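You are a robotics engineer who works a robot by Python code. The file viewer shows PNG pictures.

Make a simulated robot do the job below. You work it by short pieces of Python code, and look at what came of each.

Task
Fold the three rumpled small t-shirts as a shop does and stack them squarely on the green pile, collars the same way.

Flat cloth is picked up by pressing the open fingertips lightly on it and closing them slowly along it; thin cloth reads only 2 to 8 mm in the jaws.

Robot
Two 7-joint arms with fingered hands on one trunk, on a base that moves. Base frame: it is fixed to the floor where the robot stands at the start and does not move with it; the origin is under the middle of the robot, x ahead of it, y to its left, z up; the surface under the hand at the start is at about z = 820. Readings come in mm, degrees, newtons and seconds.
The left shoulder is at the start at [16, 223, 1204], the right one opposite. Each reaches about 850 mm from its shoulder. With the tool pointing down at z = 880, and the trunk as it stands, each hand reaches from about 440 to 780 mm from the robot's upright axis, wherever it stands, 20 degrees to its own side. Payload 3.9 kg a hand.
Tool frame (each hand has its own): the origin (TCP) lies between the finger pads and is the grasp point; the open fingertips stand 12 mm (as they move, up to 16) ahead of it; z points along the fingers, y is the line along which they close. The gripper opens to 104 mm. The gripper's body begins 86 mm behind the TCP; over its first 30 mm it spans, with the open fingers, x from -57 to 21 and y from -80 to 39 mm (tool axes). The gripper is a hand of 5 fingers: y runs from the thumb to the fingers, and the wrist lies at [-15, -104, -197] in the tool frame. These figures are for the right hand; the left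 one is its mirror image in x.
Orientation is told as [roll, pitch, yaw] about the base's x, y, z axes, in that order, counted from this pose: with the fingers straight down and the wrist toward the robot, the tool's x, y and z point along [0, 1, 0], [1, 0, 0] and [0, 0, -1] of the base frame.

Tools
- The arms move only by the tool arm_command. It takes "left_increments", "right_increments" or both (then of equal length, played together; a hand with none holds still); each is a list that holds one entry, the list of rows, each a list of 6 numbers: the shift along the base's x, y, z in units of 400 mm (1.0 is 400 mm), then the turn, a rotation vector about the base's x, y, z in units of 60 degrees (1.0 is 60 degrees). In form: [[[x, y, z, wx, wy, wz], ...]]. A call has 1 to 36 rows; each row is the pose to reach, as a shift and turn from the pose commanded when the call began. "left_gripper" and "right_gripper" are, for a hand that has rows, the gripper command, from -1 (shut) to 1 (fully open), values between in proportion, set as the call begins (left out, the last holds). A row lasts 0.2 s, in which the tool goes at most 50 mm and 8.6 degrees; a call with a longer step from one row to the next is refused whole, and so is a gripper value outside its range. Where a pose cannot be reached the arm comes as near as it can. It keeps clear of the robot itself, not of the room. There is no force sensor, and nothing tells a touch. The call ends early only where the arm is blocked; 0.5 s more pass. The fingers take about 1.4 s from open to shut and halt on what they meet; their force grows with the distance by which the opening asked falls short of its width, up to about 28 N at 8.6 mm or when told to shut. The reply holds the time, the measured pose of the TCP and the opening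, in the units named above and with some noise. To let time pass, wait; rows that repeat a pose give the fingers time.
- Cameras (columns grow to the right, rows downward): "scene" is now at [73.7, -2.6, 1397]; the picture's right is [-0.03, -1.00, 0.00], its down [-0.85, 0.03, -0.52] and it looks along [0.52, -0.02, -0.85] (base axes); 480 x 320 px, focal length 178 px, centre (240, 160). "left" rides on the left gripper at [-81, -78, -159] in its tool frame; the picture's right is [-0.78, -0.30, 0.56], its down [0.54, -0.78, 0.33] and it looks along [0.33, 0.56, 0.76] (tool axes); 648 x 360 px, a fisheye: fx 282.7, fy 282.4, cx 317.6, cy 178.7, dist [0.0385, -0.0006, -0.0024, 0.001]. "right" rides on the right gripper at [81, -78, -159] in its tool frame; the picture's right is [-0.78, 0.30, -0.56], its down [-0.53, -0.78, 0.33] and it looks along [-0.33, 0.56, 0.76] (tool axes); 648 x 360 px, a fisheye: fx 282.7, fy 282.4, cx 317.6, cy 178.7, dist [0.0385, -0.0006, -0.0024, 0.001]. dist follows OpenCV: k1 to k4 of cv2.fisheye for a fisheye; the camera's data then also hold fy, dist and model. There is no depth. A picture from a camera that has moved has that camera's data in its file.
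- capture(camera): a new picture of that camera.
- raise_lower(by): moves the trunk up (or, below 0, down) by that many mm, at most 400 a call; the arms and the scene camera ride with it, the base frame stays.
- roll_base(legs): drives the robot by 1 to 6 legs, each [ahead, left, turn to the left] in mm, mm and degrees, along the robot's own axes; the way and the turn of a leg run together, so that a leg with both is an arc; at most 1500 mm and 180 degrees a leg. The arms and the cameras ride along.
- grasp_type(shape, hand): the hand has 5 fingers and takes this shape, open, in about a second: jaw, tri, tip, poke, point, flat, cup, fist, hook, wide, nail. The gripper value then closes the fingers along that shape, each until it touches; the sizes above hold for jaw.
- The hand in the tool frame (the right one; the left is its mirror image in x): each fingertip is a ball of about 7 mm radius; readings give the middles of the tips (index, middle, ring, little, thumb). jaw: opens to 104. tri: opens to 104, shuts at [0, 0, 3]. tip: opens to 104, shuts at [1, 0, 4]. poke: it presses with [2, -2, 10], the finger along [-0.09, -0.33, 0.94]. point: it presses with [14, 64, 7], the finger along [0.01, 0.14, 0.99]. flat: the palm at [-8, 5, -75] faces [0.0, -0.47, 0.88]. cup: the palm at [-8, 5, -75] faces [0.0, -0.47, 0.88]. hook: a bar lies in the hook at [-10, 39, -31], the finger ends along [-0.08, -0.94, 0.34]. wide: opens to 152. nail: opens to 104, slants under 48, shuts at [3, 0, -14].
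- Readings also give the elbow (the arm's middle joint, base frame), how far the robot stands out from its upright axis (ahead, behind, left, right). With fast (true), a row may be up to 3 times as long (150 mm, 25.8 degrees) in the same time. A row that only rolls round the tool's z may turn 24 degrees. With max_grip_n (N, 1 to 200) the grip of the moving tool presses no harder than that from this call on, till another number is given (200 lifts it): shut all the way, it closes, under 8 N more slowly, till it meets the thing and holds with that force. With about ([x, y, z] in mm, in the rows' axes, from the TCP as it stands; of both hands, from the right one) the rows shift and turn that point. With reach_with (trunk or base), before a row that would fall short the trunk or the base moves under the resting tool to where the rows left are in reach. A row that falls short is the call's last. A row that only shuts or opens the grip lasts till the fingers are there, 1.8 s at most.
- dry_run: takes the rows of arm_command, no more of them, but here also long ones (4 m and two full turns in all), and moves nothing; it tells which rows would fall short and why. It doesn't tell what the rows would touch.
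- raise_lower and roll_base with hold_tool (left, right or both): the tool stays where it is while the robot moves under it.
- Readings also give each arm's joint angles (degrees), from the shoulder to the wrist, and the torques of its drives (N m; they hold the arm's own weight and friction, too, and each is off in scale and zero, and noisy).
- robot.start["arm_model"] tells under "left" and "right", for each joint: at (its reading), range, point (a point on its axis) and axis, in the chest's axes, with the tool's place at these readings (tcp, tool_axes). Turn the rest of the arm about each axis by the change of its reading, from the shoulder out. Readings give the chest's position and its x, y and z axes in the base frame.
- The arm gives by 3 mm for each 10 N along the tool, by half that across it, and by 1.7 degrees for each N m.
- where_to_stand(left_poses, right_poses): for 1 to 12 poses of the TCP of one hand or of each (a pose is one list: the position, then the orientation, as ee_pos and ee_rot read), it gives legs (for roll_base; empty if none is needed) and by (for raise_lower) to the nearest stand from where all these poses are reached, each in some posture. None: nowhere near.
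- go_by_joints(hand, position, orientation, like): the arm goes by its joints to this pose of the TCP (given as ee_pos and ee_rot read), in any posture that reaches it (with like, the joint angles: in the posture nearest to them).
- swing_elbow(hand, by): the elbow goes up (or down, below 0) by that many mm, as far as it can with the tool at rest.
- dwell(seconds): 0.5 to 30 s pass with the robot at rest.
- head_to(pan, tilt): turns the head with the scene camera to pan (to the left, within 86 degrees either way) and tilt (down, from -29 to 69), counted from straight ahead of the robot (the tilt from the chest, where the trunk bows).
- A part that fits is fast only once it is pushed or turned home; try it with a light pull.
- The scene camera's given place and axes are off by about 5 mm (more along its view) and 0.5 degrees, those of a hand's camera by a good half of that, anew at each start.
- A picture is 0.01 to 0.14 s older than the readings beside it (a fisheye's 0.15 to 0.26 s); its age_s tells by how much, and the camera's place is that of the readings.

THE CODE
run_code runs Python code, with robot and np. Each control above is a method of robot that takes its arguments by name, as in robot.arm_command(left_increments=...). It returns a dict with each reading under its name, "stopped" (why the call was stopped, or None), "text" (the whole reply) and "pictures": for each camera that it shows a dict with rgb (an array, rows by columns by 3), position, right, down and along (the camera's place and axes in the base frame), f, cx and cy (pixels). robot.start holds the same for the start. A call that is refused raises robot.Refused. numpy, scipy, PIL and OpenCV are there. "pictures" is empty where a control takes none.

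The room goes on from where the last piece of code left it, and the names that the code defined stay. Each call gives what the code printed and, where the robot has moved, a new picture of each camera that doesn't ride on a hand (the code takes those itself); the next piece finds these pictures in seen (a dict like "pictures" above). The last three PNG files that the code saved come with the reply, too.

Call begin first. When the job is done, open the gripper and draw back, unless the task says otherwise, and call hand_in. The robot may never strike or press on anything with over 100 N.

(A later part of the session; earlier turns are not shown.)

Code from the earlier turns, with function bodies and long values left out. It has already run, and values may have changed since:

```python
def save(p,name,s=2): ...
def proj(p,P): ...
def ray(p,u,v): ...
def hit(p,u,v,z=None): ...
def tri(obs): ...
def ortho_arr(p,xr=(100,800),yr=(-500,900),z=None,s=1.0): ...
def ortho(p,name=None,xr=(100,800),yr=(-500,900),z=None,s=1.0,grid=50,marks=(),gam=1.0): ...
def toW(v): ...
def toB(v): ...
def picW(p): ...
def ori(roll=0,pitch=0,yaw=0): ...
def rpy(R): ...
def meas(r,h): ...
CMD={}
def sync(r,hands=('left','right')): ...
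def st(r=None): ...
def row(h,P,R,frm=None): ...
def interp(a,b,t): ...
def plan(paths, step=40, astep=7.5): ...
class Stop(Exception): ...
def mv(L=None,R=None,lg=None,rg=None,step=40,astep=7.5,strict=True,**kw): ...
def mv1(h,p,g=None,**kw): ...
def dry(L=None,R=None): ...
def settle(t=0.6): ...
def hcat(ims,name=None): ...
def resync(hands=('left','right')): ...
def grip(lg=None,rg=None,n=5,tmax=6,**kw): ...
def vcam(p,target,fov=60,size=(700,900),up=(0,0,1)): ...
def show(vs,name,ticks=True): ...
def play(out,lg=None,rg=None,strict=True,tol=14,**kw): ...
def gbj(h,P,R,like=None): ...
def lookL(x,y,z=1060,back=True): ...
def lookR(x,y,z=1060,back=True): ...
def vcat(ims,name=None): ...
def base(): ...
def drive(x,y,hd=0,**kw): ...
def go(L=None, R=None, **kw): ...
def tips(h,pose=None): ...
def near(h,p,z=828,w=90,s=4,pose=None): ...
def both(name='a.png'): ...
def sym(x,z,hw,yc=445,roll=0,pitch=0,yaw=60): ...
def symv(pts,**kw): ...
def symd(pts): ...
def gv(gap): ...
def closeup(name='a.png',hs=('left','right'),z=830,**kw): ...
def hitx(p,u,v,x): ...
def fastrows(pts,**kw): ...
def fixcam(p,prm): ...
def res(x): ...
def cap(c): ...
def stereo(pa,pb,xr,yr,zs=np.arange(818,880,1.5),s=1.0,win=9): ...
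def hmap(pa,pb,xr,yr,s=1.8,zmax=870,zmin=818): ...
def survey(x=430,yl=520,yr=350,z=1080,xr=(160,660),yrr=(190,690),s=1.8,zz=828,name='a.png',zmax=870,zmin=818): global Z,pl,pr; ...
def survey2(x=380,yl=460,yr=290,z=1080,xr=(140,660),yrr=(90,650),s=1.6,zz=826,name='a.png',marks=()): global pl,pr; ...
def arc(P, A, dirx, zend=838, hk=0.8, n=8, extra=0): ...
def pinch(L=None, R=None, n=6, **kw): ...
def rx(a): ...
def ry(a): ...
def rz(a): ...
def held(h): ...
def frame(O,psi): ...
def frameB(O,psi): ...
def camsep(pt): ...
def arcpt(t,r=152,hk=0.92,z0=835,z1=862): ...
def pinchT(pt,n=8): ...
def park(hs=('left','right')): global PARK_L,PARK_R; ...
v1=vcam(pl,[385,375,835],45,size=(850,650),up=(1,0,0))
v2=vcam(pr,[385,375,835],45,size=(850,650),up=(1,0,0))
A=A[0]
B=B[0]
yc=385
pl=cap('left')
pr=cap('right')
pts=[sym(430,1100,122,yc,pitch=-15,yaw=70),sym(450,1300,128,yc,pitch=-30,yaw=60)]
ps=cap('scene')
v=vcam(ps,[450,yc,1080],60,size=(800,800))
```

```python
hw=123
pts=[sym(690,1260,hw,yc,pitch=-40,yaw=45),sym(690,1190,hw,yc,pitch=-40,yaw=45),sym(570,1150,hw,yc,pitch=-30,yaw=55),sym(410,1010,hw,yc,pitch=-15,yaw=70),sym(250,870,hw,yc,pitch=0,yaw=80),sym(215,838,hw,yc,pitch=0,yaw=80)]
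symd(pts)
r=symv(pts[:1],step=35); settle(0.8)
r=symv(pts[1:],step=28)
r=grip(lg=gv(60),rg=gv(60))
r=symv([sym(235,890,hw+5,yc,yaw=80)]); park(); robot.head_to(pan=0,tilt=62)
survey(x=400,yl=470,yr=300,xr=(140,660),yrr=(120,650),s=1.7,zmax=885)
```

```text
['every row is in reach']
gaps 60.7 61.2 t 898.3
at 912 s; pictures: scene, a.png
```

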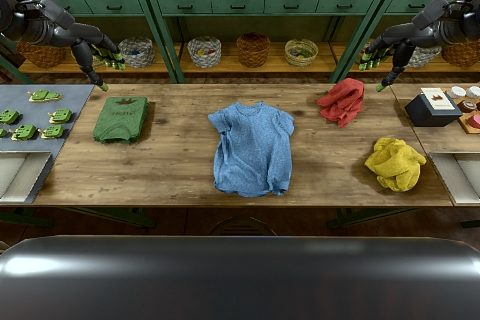

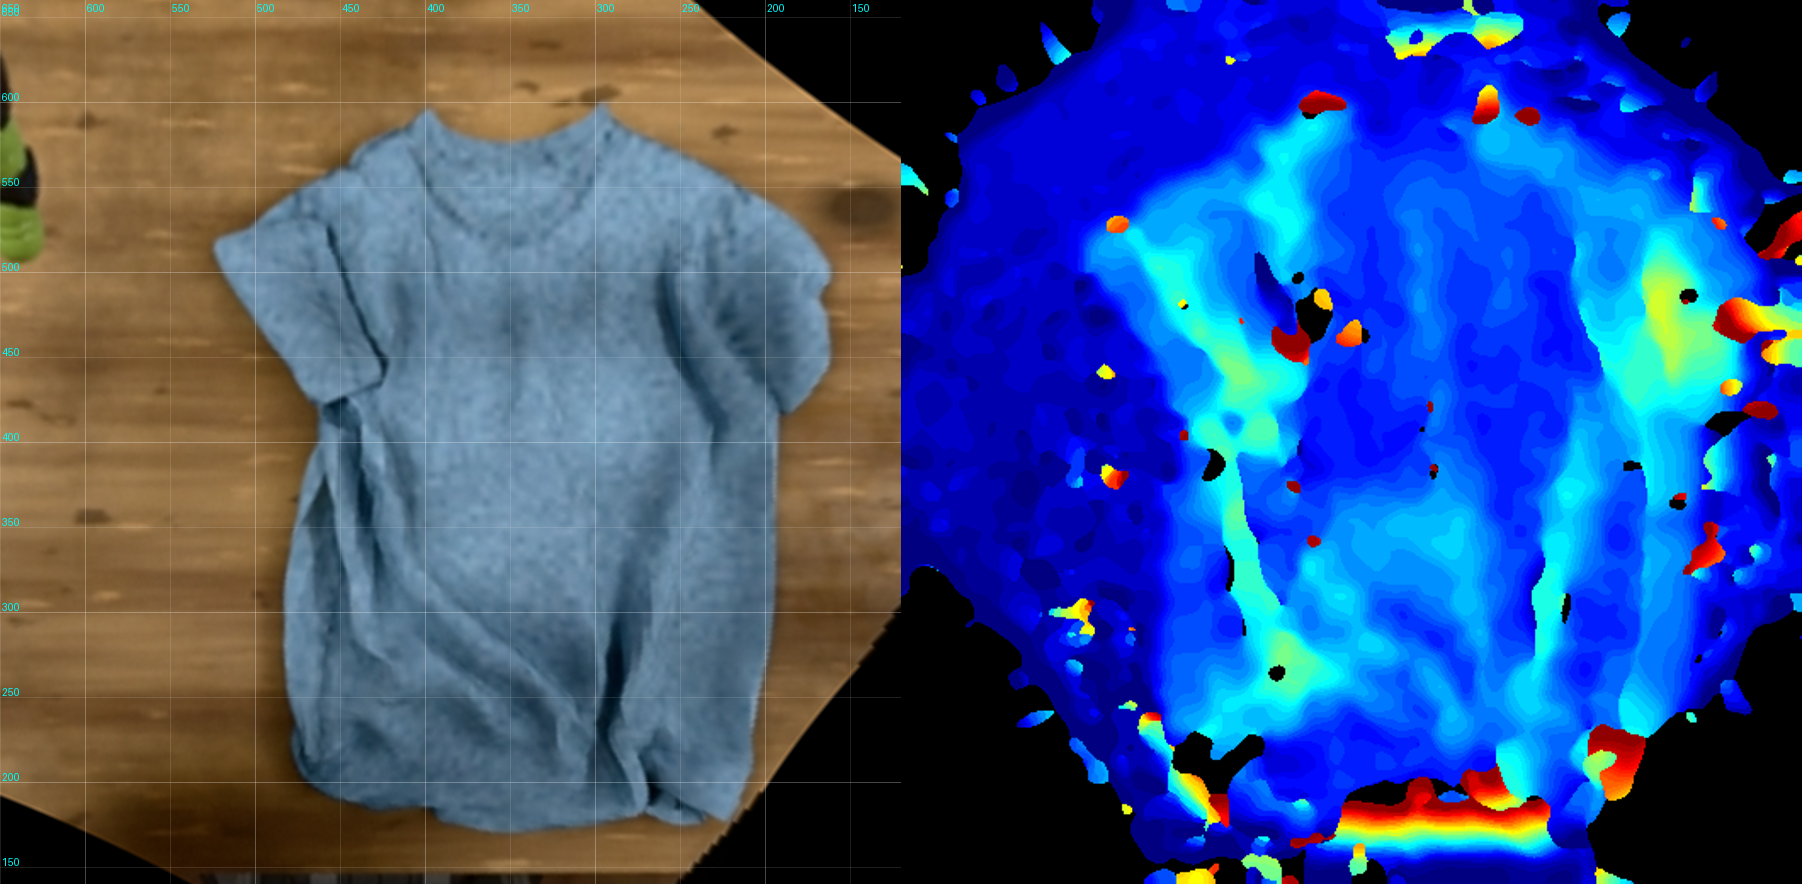

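```python
def stroke(L=None,R=None,step=12,up=70,gap=10):
    # L/R: (yaw,[points]); fingers nearly shut
    a={}; 
    for h,s in (('left',L),('right',R)):
        if s is not None: a[h]=s
    hov={h:([s[1][0][0],s[1][0][1],s[1][0][2]+45],ori(0,0,s[0])) for h,s in a.items()}
    hi={h:([p[0][0],p[0][1],max(p[0][2],920)],p[1]) for h,p in hov.items()}
    mv(L=hi.get('left'),R=hi.get('right'),lg=gv(gap) if L else None,rg=gv(gap) if R else None)
    go(L=hov.get('left'),R=hov.get('right'))
    n=max(len(s[1]) for s in a.values())
    pth={h:[(s[1][min(i,len(s[1])-1)],None) for i in range(n)] for h,s in a.items()}
    mv(L=pth['left'][:1] if L else None,R=pth['right'][:1] if R else None,step=15); settle(0.5)
    mv(L=pth['left'][1:] if L else None,R=pth['right'][1:] if R else None,step=step)
    mv(L=(CMD['left'][0]+[0,0,up],None) if L else None,R=(CMD['right'][0]+[0,0,up],None) if R else None,step=25)
stroke(L=(-85,[[480,420,833],[472,500,834],[450,600,833]]),R=(85,[[480,255,833],[470,180,833],[450,90,832]]))
park(); settle()
ps=cap('scene'); ortho(ps,'a.png',xr=(140,660),yr=(60,650),z=826,s=1.5)
```

```text
at 929 s; pictures: scene, a.png
```

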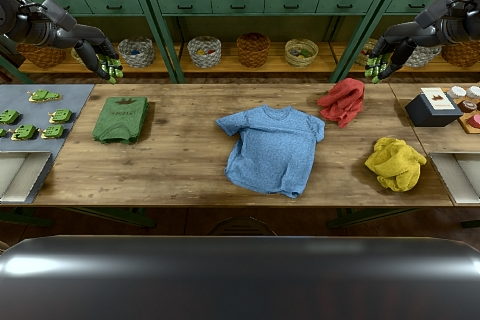

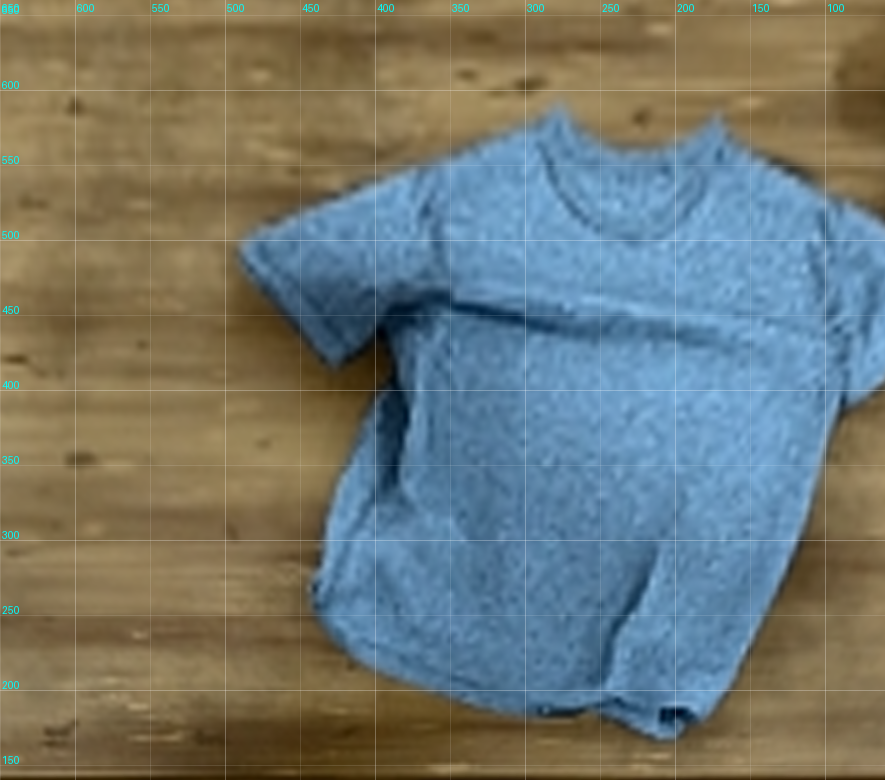

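```python
drive(-30,300)
r=mv(L=([520,400,950],ori(0,0,-70)),R=([500,100,960],ori(0,0,60)),lg=gv(36),rg=gv(36))
r=go(L=([535,365,880],ori(0,0,-70)),R=([512,95,880],ori(0,0,62)))
closeup('b.png',z=828,w=80,s=4)
```

```text
base [-28.7 300.6   0.5]
at 937 s; pictures: scene, b.png
```

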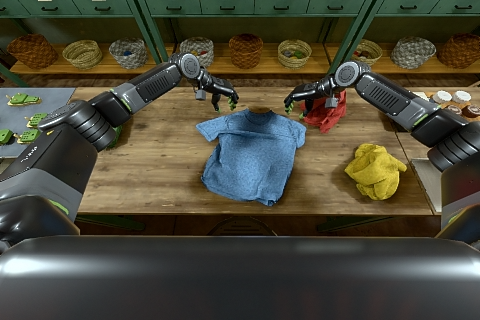

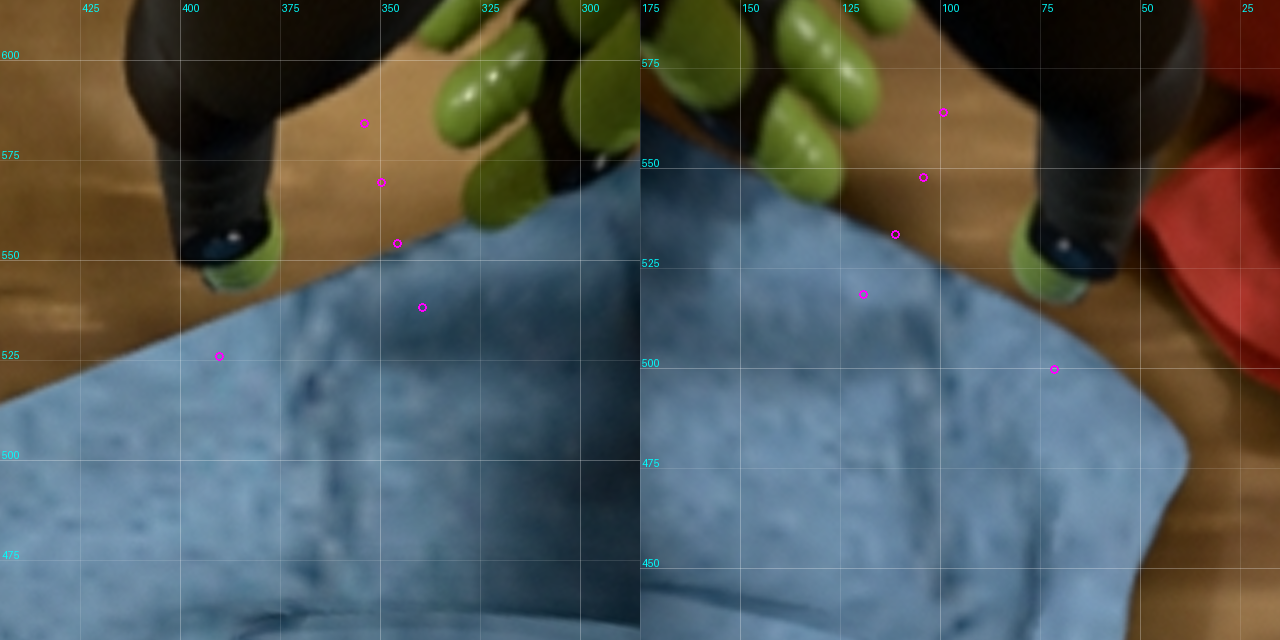

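```python
r=mv(L=([527,373,831],None),R=([505,87,831],None),step=15)
r=pinch(L=[529,366,831],R=[508,94,831]); print(held('left'),held('right'))
r=mv(L=([520,372,900],None),R=([510,98,900],None),step=20); print(held('left'),held('right'))
yc=340
pts=[sym(450,1100,136,290,pitch=-15,yaw=65),sym(450,1290,136,yc,pitch=-25,yaw=60)]
r=symv(pts,step=35); settle(1.5); print(held('left'),held('right'))
robot.head_to(pan=0,tilt=45)
ps=cap('scene'); v=vcam(ps,[450,yc,1080],70,size=(800,800)); show([v],'a.png')
pl=cap('left'); pr=cap('right'); both('b.png')
```

```text
gaps 0.0 0.0 t 941.0
8.7 10.1
7.8 9.3
7.8 9.3
at 949 s; pictures: scene, a.png, b.png
```

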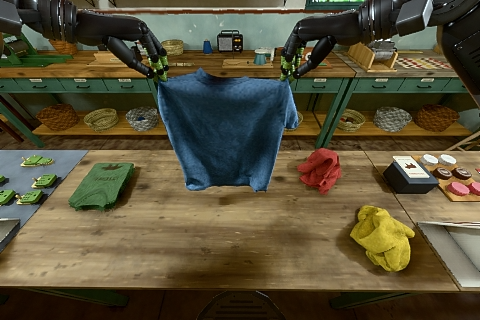

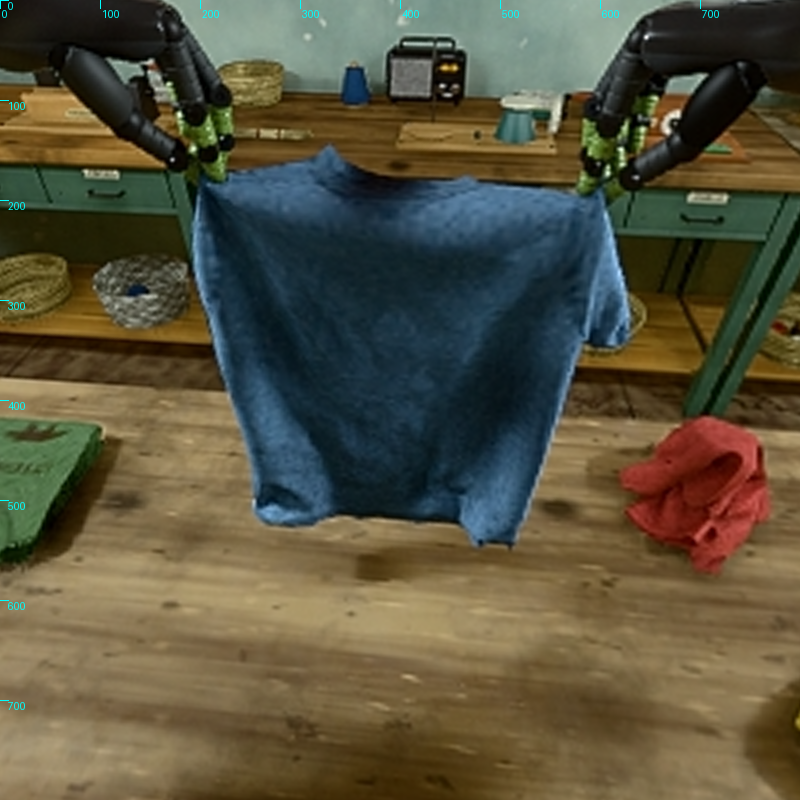

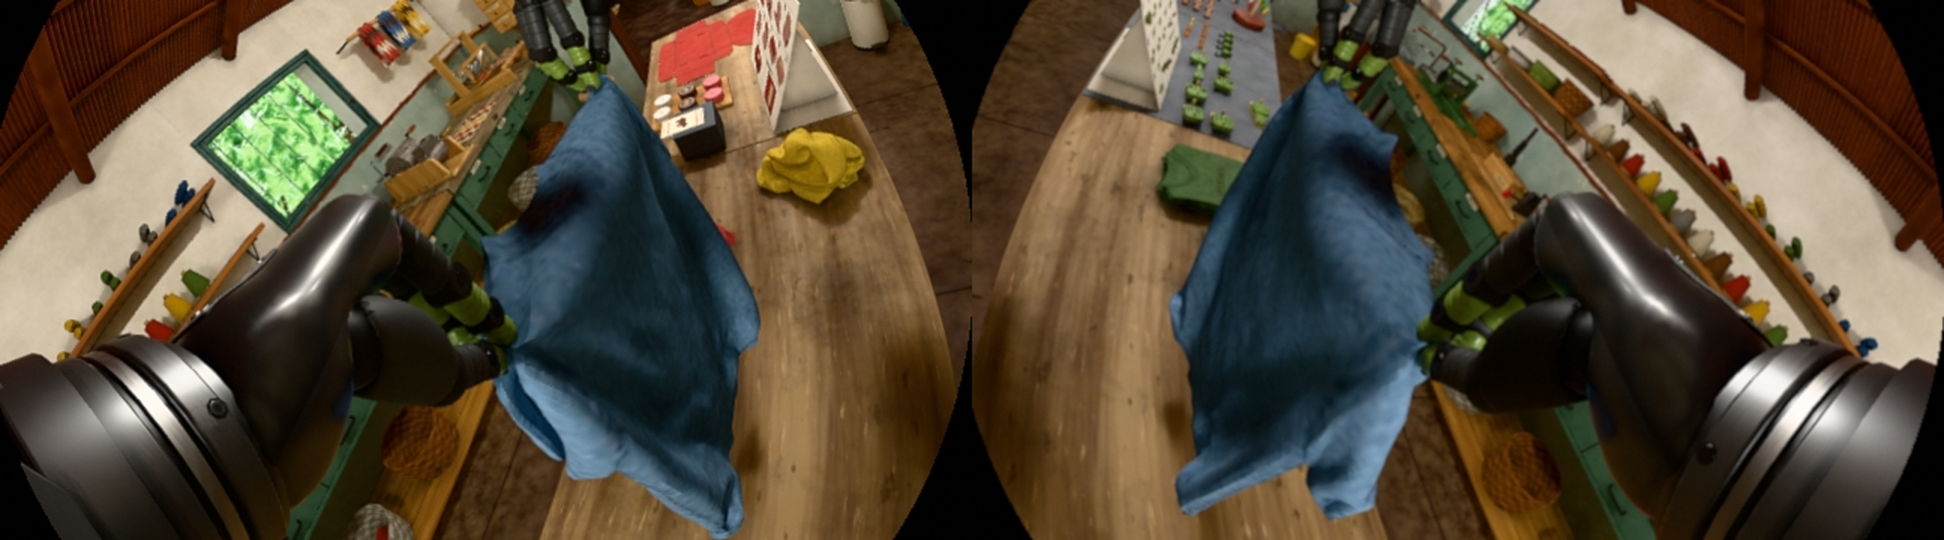

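```python
pts=[sym(470,1290,138,yc,pitch=-25,yaw=5)]; symd(pts)
r=symv(pts); settle(1.0); print(held('left'),held('right'))
ps=cap('scene'); v=vcam(ps,[450,yc,1080],70,size=(800,800)); show([v],'a.png')
pl=cap('left'); pr=cap('right'); both('b.png')
```

```text
['every row is in reach']
7.8 8.3
at 953 s; pictures: scene, a.png, b.png
```

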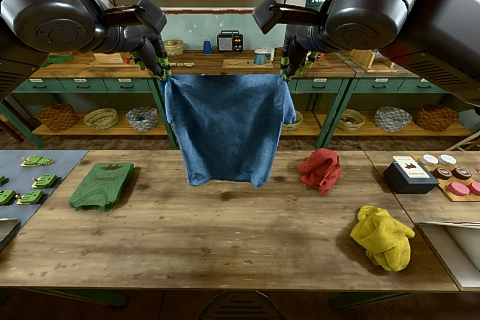

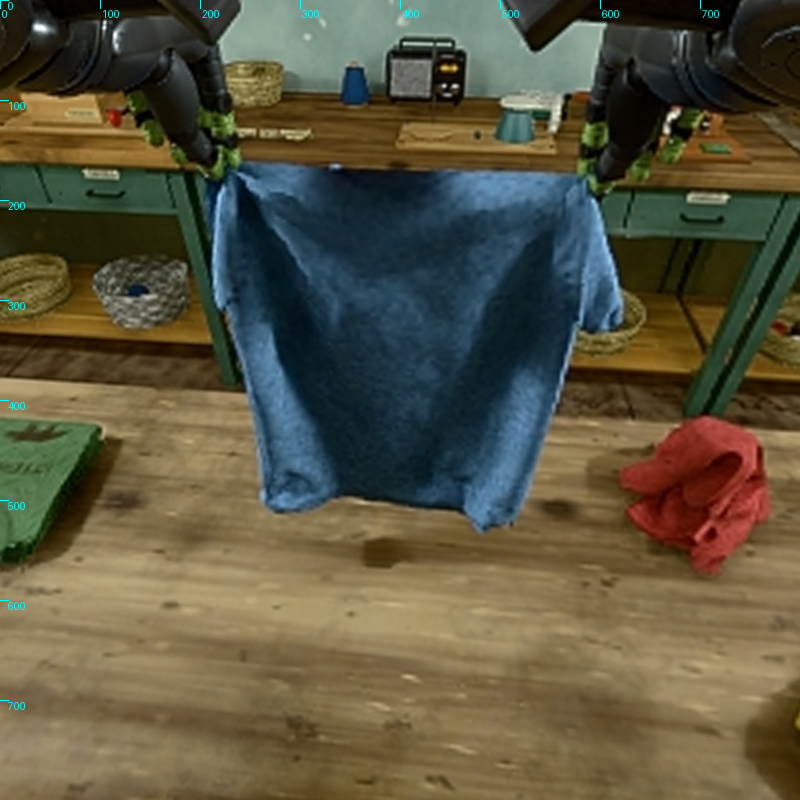

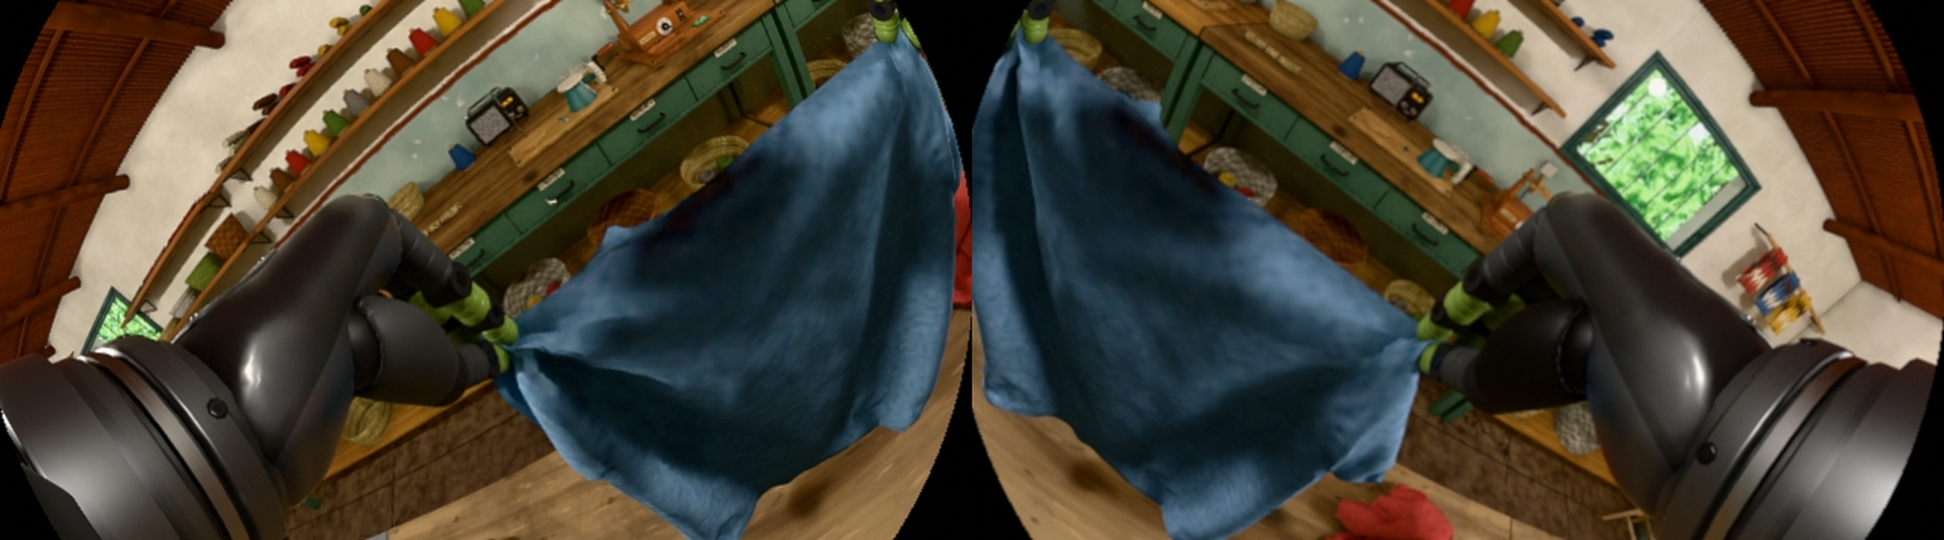

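```python
r=symv([sym(400,1280,136,yc,pitch=-20,yaw=62)])
drive(-220,385); yc=385
pts=[sym(105,1250,136,yc,pitch=0,yaw=75),sym(105,1090,136,yc,pitch=0,yaw=75),sym(200,1000,136,yc,pitch=0,yaw=70),sym(350,930,136,yc,pitch=0,yaw=70)]
symd(pts); st()
```

```text
base [-221.1  384.1    0.7]
['every row is in reach']
left [ 203.9  562.2 1283.7] [  0.2 -20.1 -61.5] gap 0.0 err [0. 0. 0.] q [88.1, 58.0, -47.3, 105.2, 111.1, -73.1, -9.3] elb [ -25.  879. 1237.]
right [ 210.8  289.5 1281.5] [ -0.3 -20.1  62.7] gap 0.0 err [0. 0. 0.] q [91.8, 49.4, -52.8, 108.1, 102.9, -68.6, 1.4] elb [  25.  -73. 1249.]
base [-221.  384.] 0.7 chest [-248.  383. 1233.] t 956.7 stopped None
at 957 s; pictures: scene
```

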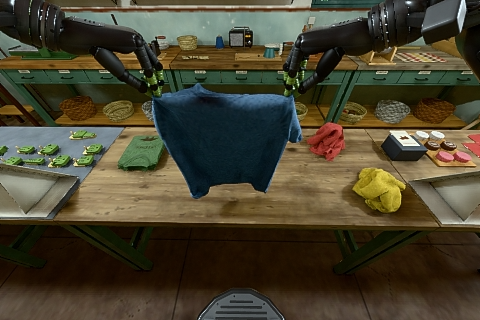

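```python
print(held('left'),held('right'))
r=symv(pts[:1],step=25); settle(0.8); r=symv(pts[1:],step=22)
r=robot.roll_base(legs=[[190,0,0]]); sync(r); st()
robot.head_to(pan=0,tilt=62); ps=cap('scene'); ortho(ps,'a.png',xr=(100,700),yr=(100,680),z=826,s=1.5)
pl=cap('left'); pr=cap('right'); both('b.png')
```

```text
7.1 9.2
left [535.1 522.9 927.4] [ -0.3  -0.1 -69.9] gap 0.0 err [0. 0. 0.] q [67.0, 31.0, -66.3, 67.1, 92.6, -63.9, -44.8] elb [ 242.  764. 1124.]
right [532.7 250.7 928.5] [-0.1  0.1 70.2] gap 0.0 err [0. 0. 0.] q [67.5, 34.0, -68.2, 70.1, 93.4, -62.3, -43.0] elb [ 2.460e+02 -1.000e+00  1.127e+03]
base [-40. 385.] 1.1 chest [ -60.  386. 1232.] t 969.5 stopped None
at 971 s; pictures: scene, a.png, b.png
```

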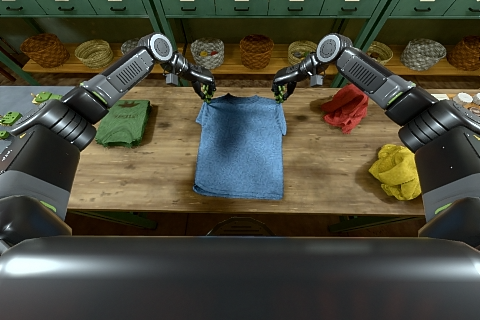

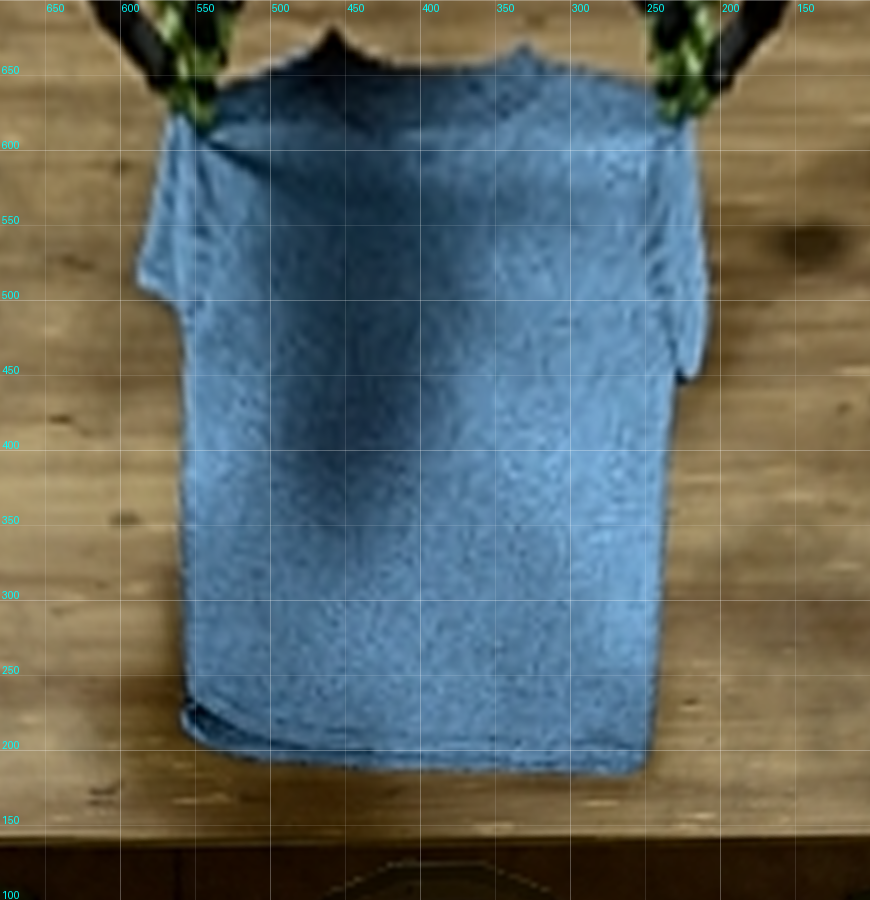

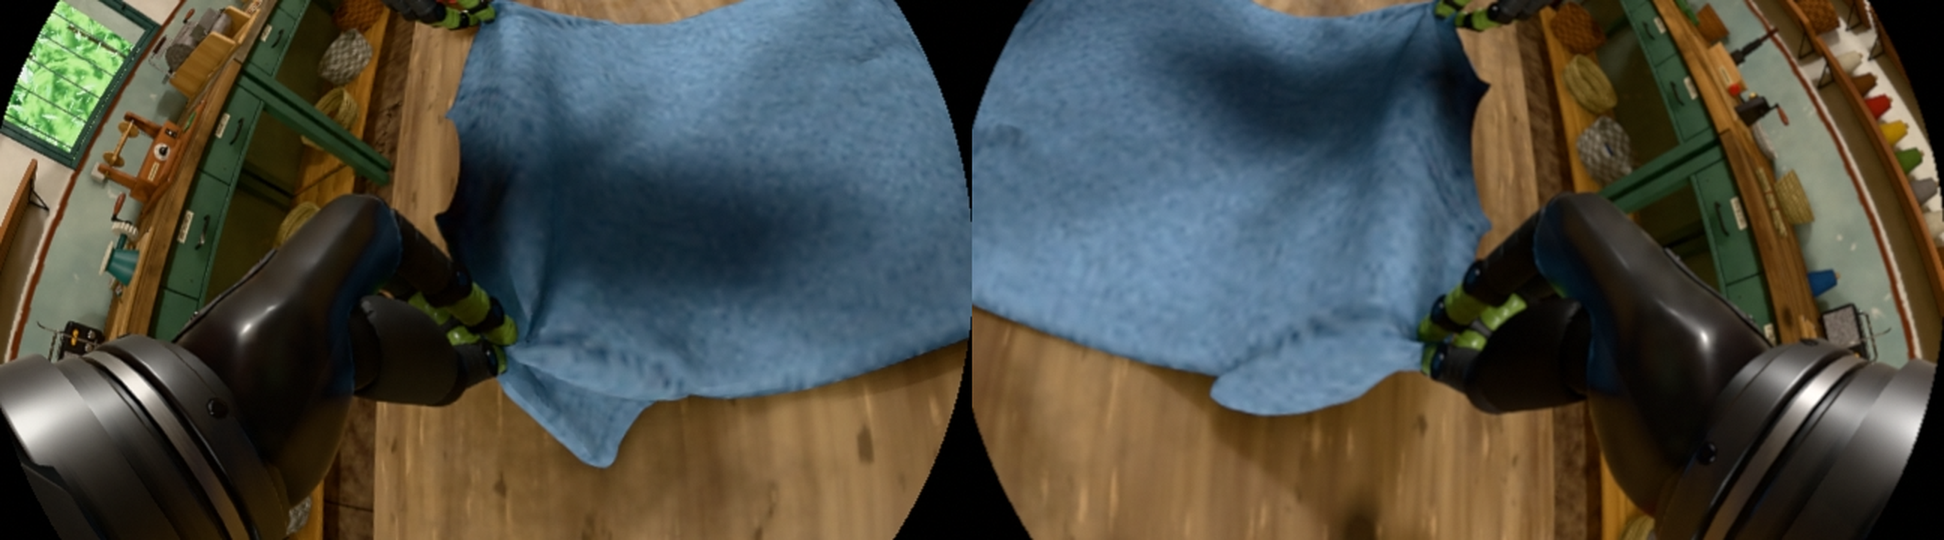

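```python
r=mv(L=[([540,522,900],None),([545,500,840],None),([550,530,836],None)],R=[([540,250,905],None),([545,310,865],None),([550,256,836],None)],step=12)
r=grip(lg=gv(50),rg=gv(50))
r=mv(L=([545,532,910],None),R=([545,254,910],None)); park()
survey(x=400,yl=480,yr=310,xr=(140,660),yrr=(130,660),s=1.7,zmax=885)
```

```text
gaps 6.5 49.8 t 980.6
at 994 s; pictures: scene, a.png
```

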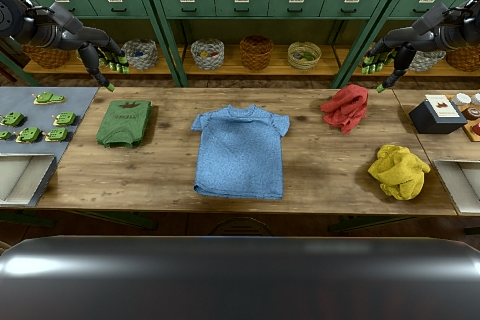

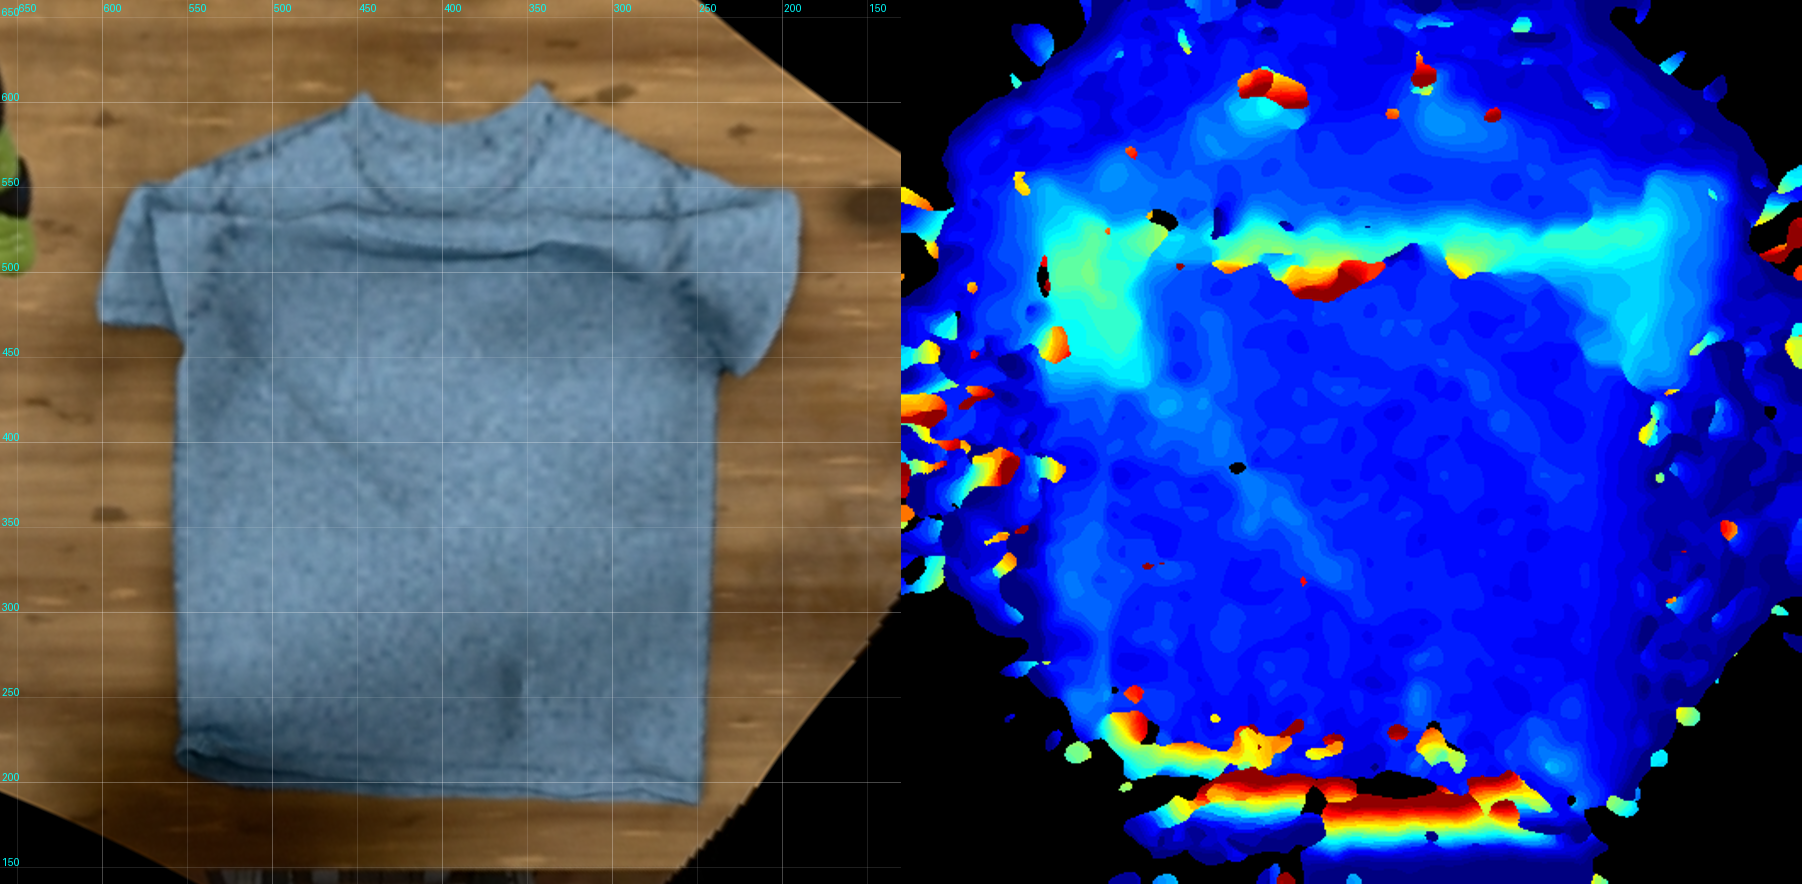

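```python
r=grip(lg=1,rg=1)
r=mv(L=([480,600,930],ori(0,0,-70)),R=([520,205,930],ori(0,0,70)),lg=gv(32),rg=gv(32))
r=go(L=([485,592,875],ori(0,0,-80)),R=([528,204,875],ori(0,0,85)))
closeup('b.png',z=828,w=70,s=4)
r=mv(L=([485,592,831],None),R=([528,204,831],None),step=15)
r=grip(lg=-1,rg=-1); print(held('left'),held('right'))
r=mv(L=[([500,610,860],None),([512,622,845],None)],R=[([525,225,880],None),([525,240,905],ori(0,25,80))],step=15); settle()
pl=cap('left'); pr=cap('right'); both('a.png')
```

```text
gaps 96.6 98.3 t 1000.2
gaps 0.0 0.3 t 1009.0
2.3 7.7
at 1012 s; pictures: scene, b.png, a.png
```

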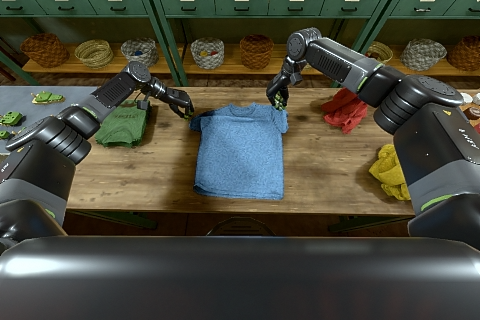

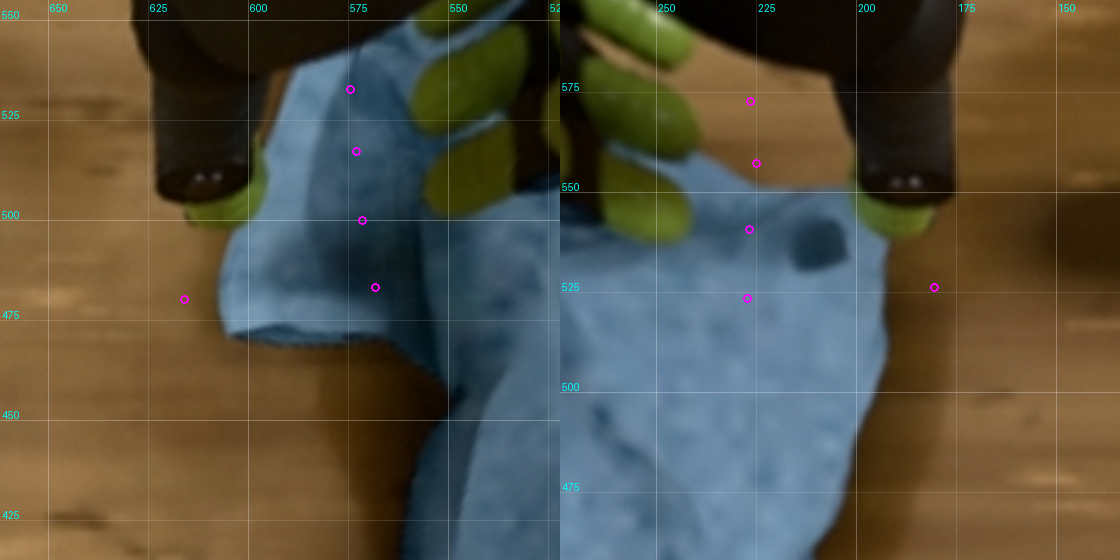

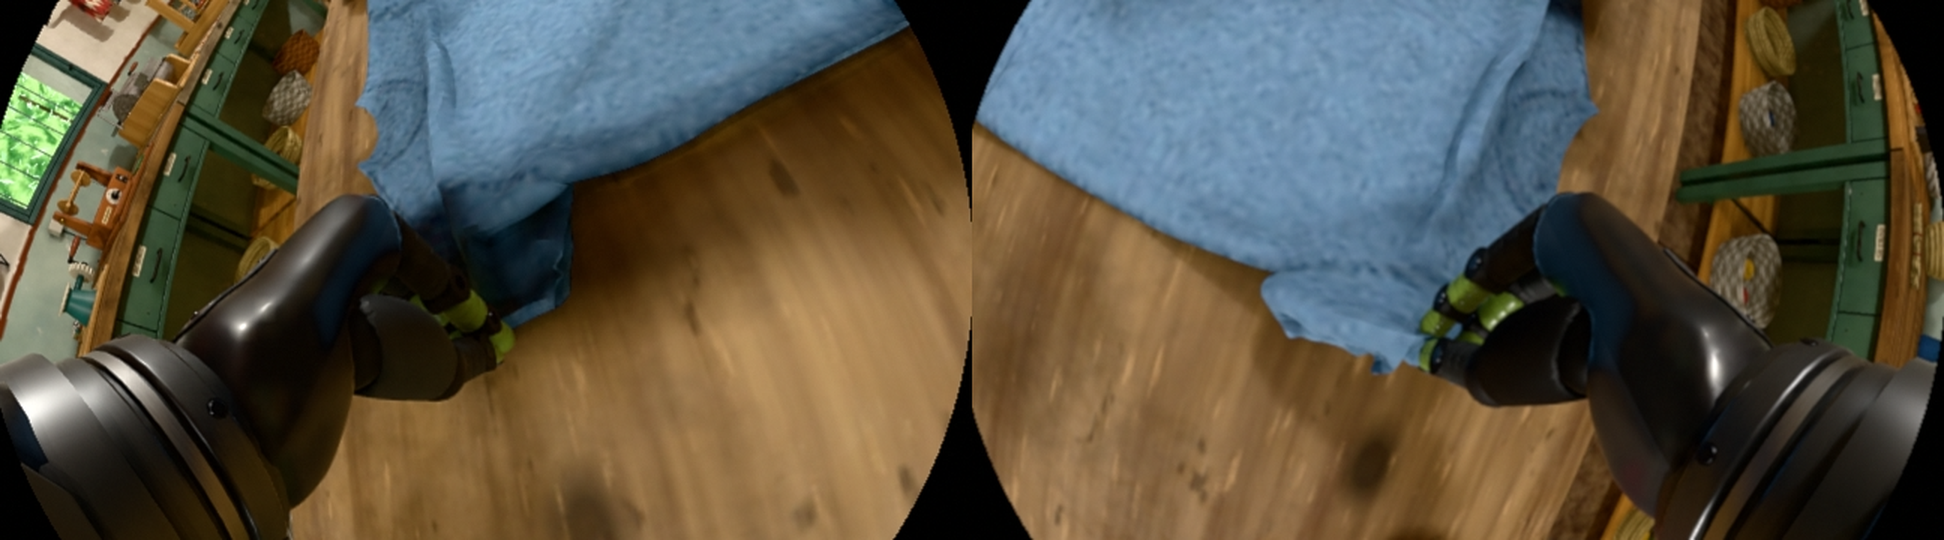

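```python
r=mv(R=[([525,250,880],None),([525,285,850],None),([528,250,840],ori(0,10,80))],L=[([514,625,838],None)],step=12)
r=grip(lg=gv(55),rg=gv(55))
r=mv(L=([512,625,910],None),R=([528,250,910],None)); park()
survey(x=450,yl=490,yr=300,xr=(380,660),yrr=(130,680),s=1.7,zmax=885)
```

```text
gaps 53.9 55.7 t 1020.0
at 1033 s; pictures: scene, a.png
```

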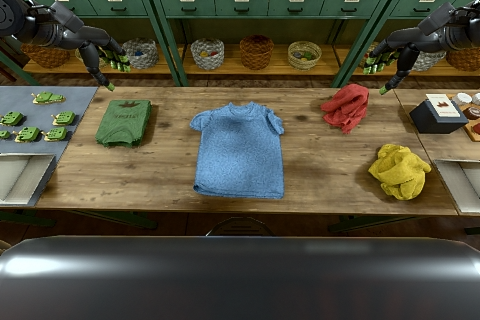

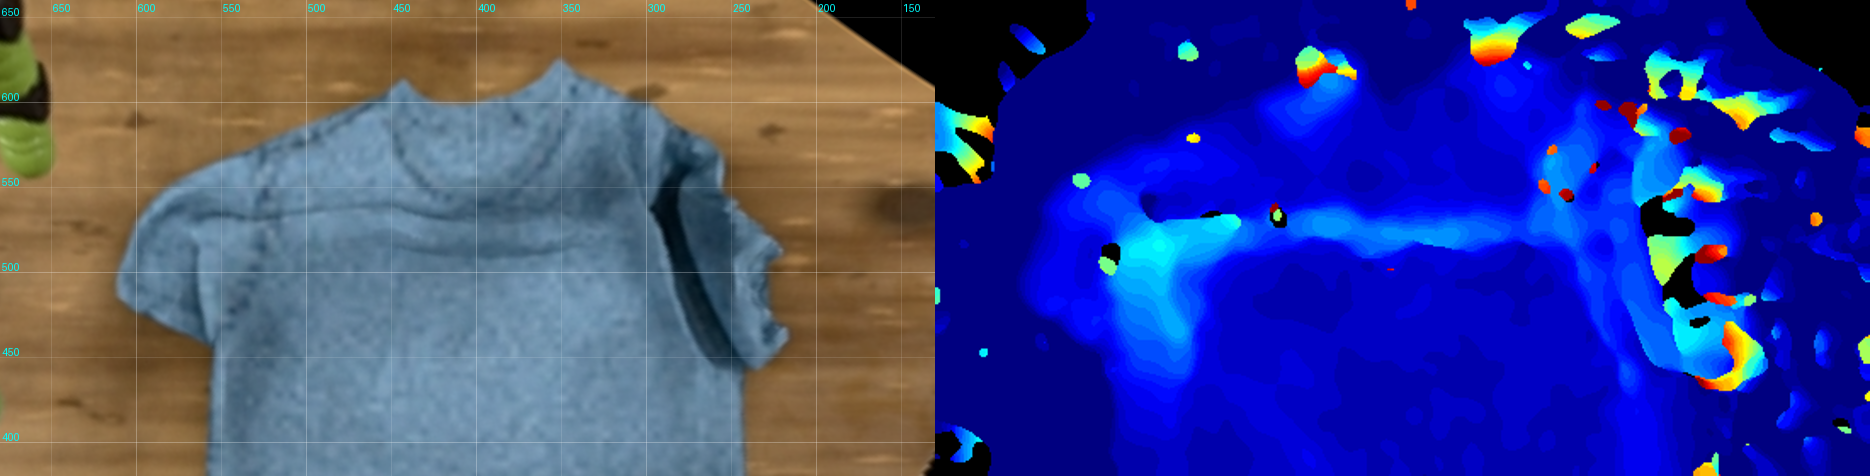

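```python
import inspect
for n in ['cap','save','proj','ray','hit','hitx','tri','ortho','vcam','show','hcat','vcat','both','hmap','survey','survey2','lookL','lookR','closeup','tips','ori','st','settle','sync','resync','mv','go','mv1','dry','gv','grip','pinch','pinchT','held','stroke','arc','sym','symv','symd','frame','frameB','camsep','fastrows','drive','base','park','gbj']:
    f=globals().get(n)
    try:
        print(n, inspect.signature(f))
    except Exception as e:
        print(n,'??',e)
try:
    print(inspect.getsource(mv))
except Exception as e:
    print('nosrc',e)
print(st())
print(base())
```

```text
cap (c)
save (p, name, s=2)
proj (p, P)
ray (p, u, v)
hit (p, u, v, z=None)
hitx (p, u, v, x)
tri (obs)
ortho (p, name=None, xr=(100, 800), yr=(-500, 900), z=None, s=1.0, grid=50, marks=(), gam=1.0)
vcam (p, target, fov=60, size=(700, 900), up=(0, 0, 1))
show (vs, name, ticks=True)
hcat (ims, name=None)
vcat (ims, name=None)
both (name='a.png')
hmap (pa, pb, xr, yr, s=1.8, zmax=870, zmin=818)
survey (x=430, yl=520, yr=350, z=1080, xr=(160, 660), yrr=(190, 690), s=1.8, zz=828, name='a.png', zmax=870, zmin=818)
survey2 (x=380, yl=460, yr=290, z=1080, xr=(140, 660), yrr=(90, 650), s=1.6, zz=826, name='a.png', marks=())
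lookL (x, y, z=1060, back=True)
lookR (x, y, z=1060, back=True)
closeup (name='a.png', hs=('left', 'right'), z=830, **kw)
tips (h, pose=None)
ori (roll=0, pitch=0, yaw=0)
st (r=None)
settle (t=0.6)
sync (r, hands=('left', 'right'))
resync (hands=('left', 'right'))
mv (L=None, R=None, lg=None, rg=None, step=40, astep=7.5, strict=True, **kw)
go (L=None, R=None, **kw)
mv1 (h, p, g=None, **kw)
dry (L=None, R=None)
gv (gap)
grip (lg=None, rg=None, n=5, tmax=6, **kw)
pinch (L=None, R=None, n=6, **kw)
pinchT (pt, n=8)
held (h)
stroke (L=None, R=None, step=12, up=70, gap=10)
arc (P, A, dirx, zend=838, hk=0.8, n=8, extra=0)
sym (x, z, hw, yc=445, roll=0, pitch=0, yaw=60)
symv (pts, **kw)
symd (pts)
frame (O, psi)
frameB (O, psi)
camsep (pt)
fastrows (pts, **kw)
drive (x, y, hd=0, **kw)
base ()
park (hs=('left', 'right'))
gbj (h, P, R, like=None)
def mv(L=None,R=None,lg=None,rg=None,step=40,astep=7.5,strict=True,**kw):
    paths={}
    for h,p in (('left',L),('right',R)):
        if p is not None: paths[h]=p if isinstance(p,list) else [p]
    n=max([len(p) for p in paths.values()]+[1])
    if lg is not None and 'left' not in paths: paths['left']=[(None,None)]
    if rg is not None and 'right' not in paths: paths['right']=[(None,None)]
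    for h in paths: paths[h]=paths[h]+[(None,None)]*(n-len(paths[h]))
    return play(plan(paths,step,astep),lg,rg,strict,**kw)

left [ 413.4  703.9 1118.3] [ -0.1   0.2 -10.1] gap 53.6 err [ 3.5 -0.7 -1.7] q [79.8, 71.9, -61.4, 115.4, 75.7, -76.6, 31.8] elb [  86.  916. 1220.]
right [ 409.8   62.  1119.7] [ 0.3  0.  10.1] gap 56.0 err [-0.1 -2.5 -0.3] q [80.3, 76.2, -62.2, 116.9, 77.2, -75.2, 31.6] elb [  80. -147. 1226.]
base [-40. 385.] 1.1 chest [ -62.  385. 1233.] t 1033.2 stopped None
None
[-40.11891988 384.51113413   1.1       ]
at 1033 s; pictures: none, as the robot has not moved
```

```python
p=cap('scene'); save(p,'s.png',2)
survey2(x=400,yl=500,yr=300,xr=(140,700),yrr=(120,700),s=1.6)
```

```text
at 1041 s; pictures: scene, s.png, a.png
```

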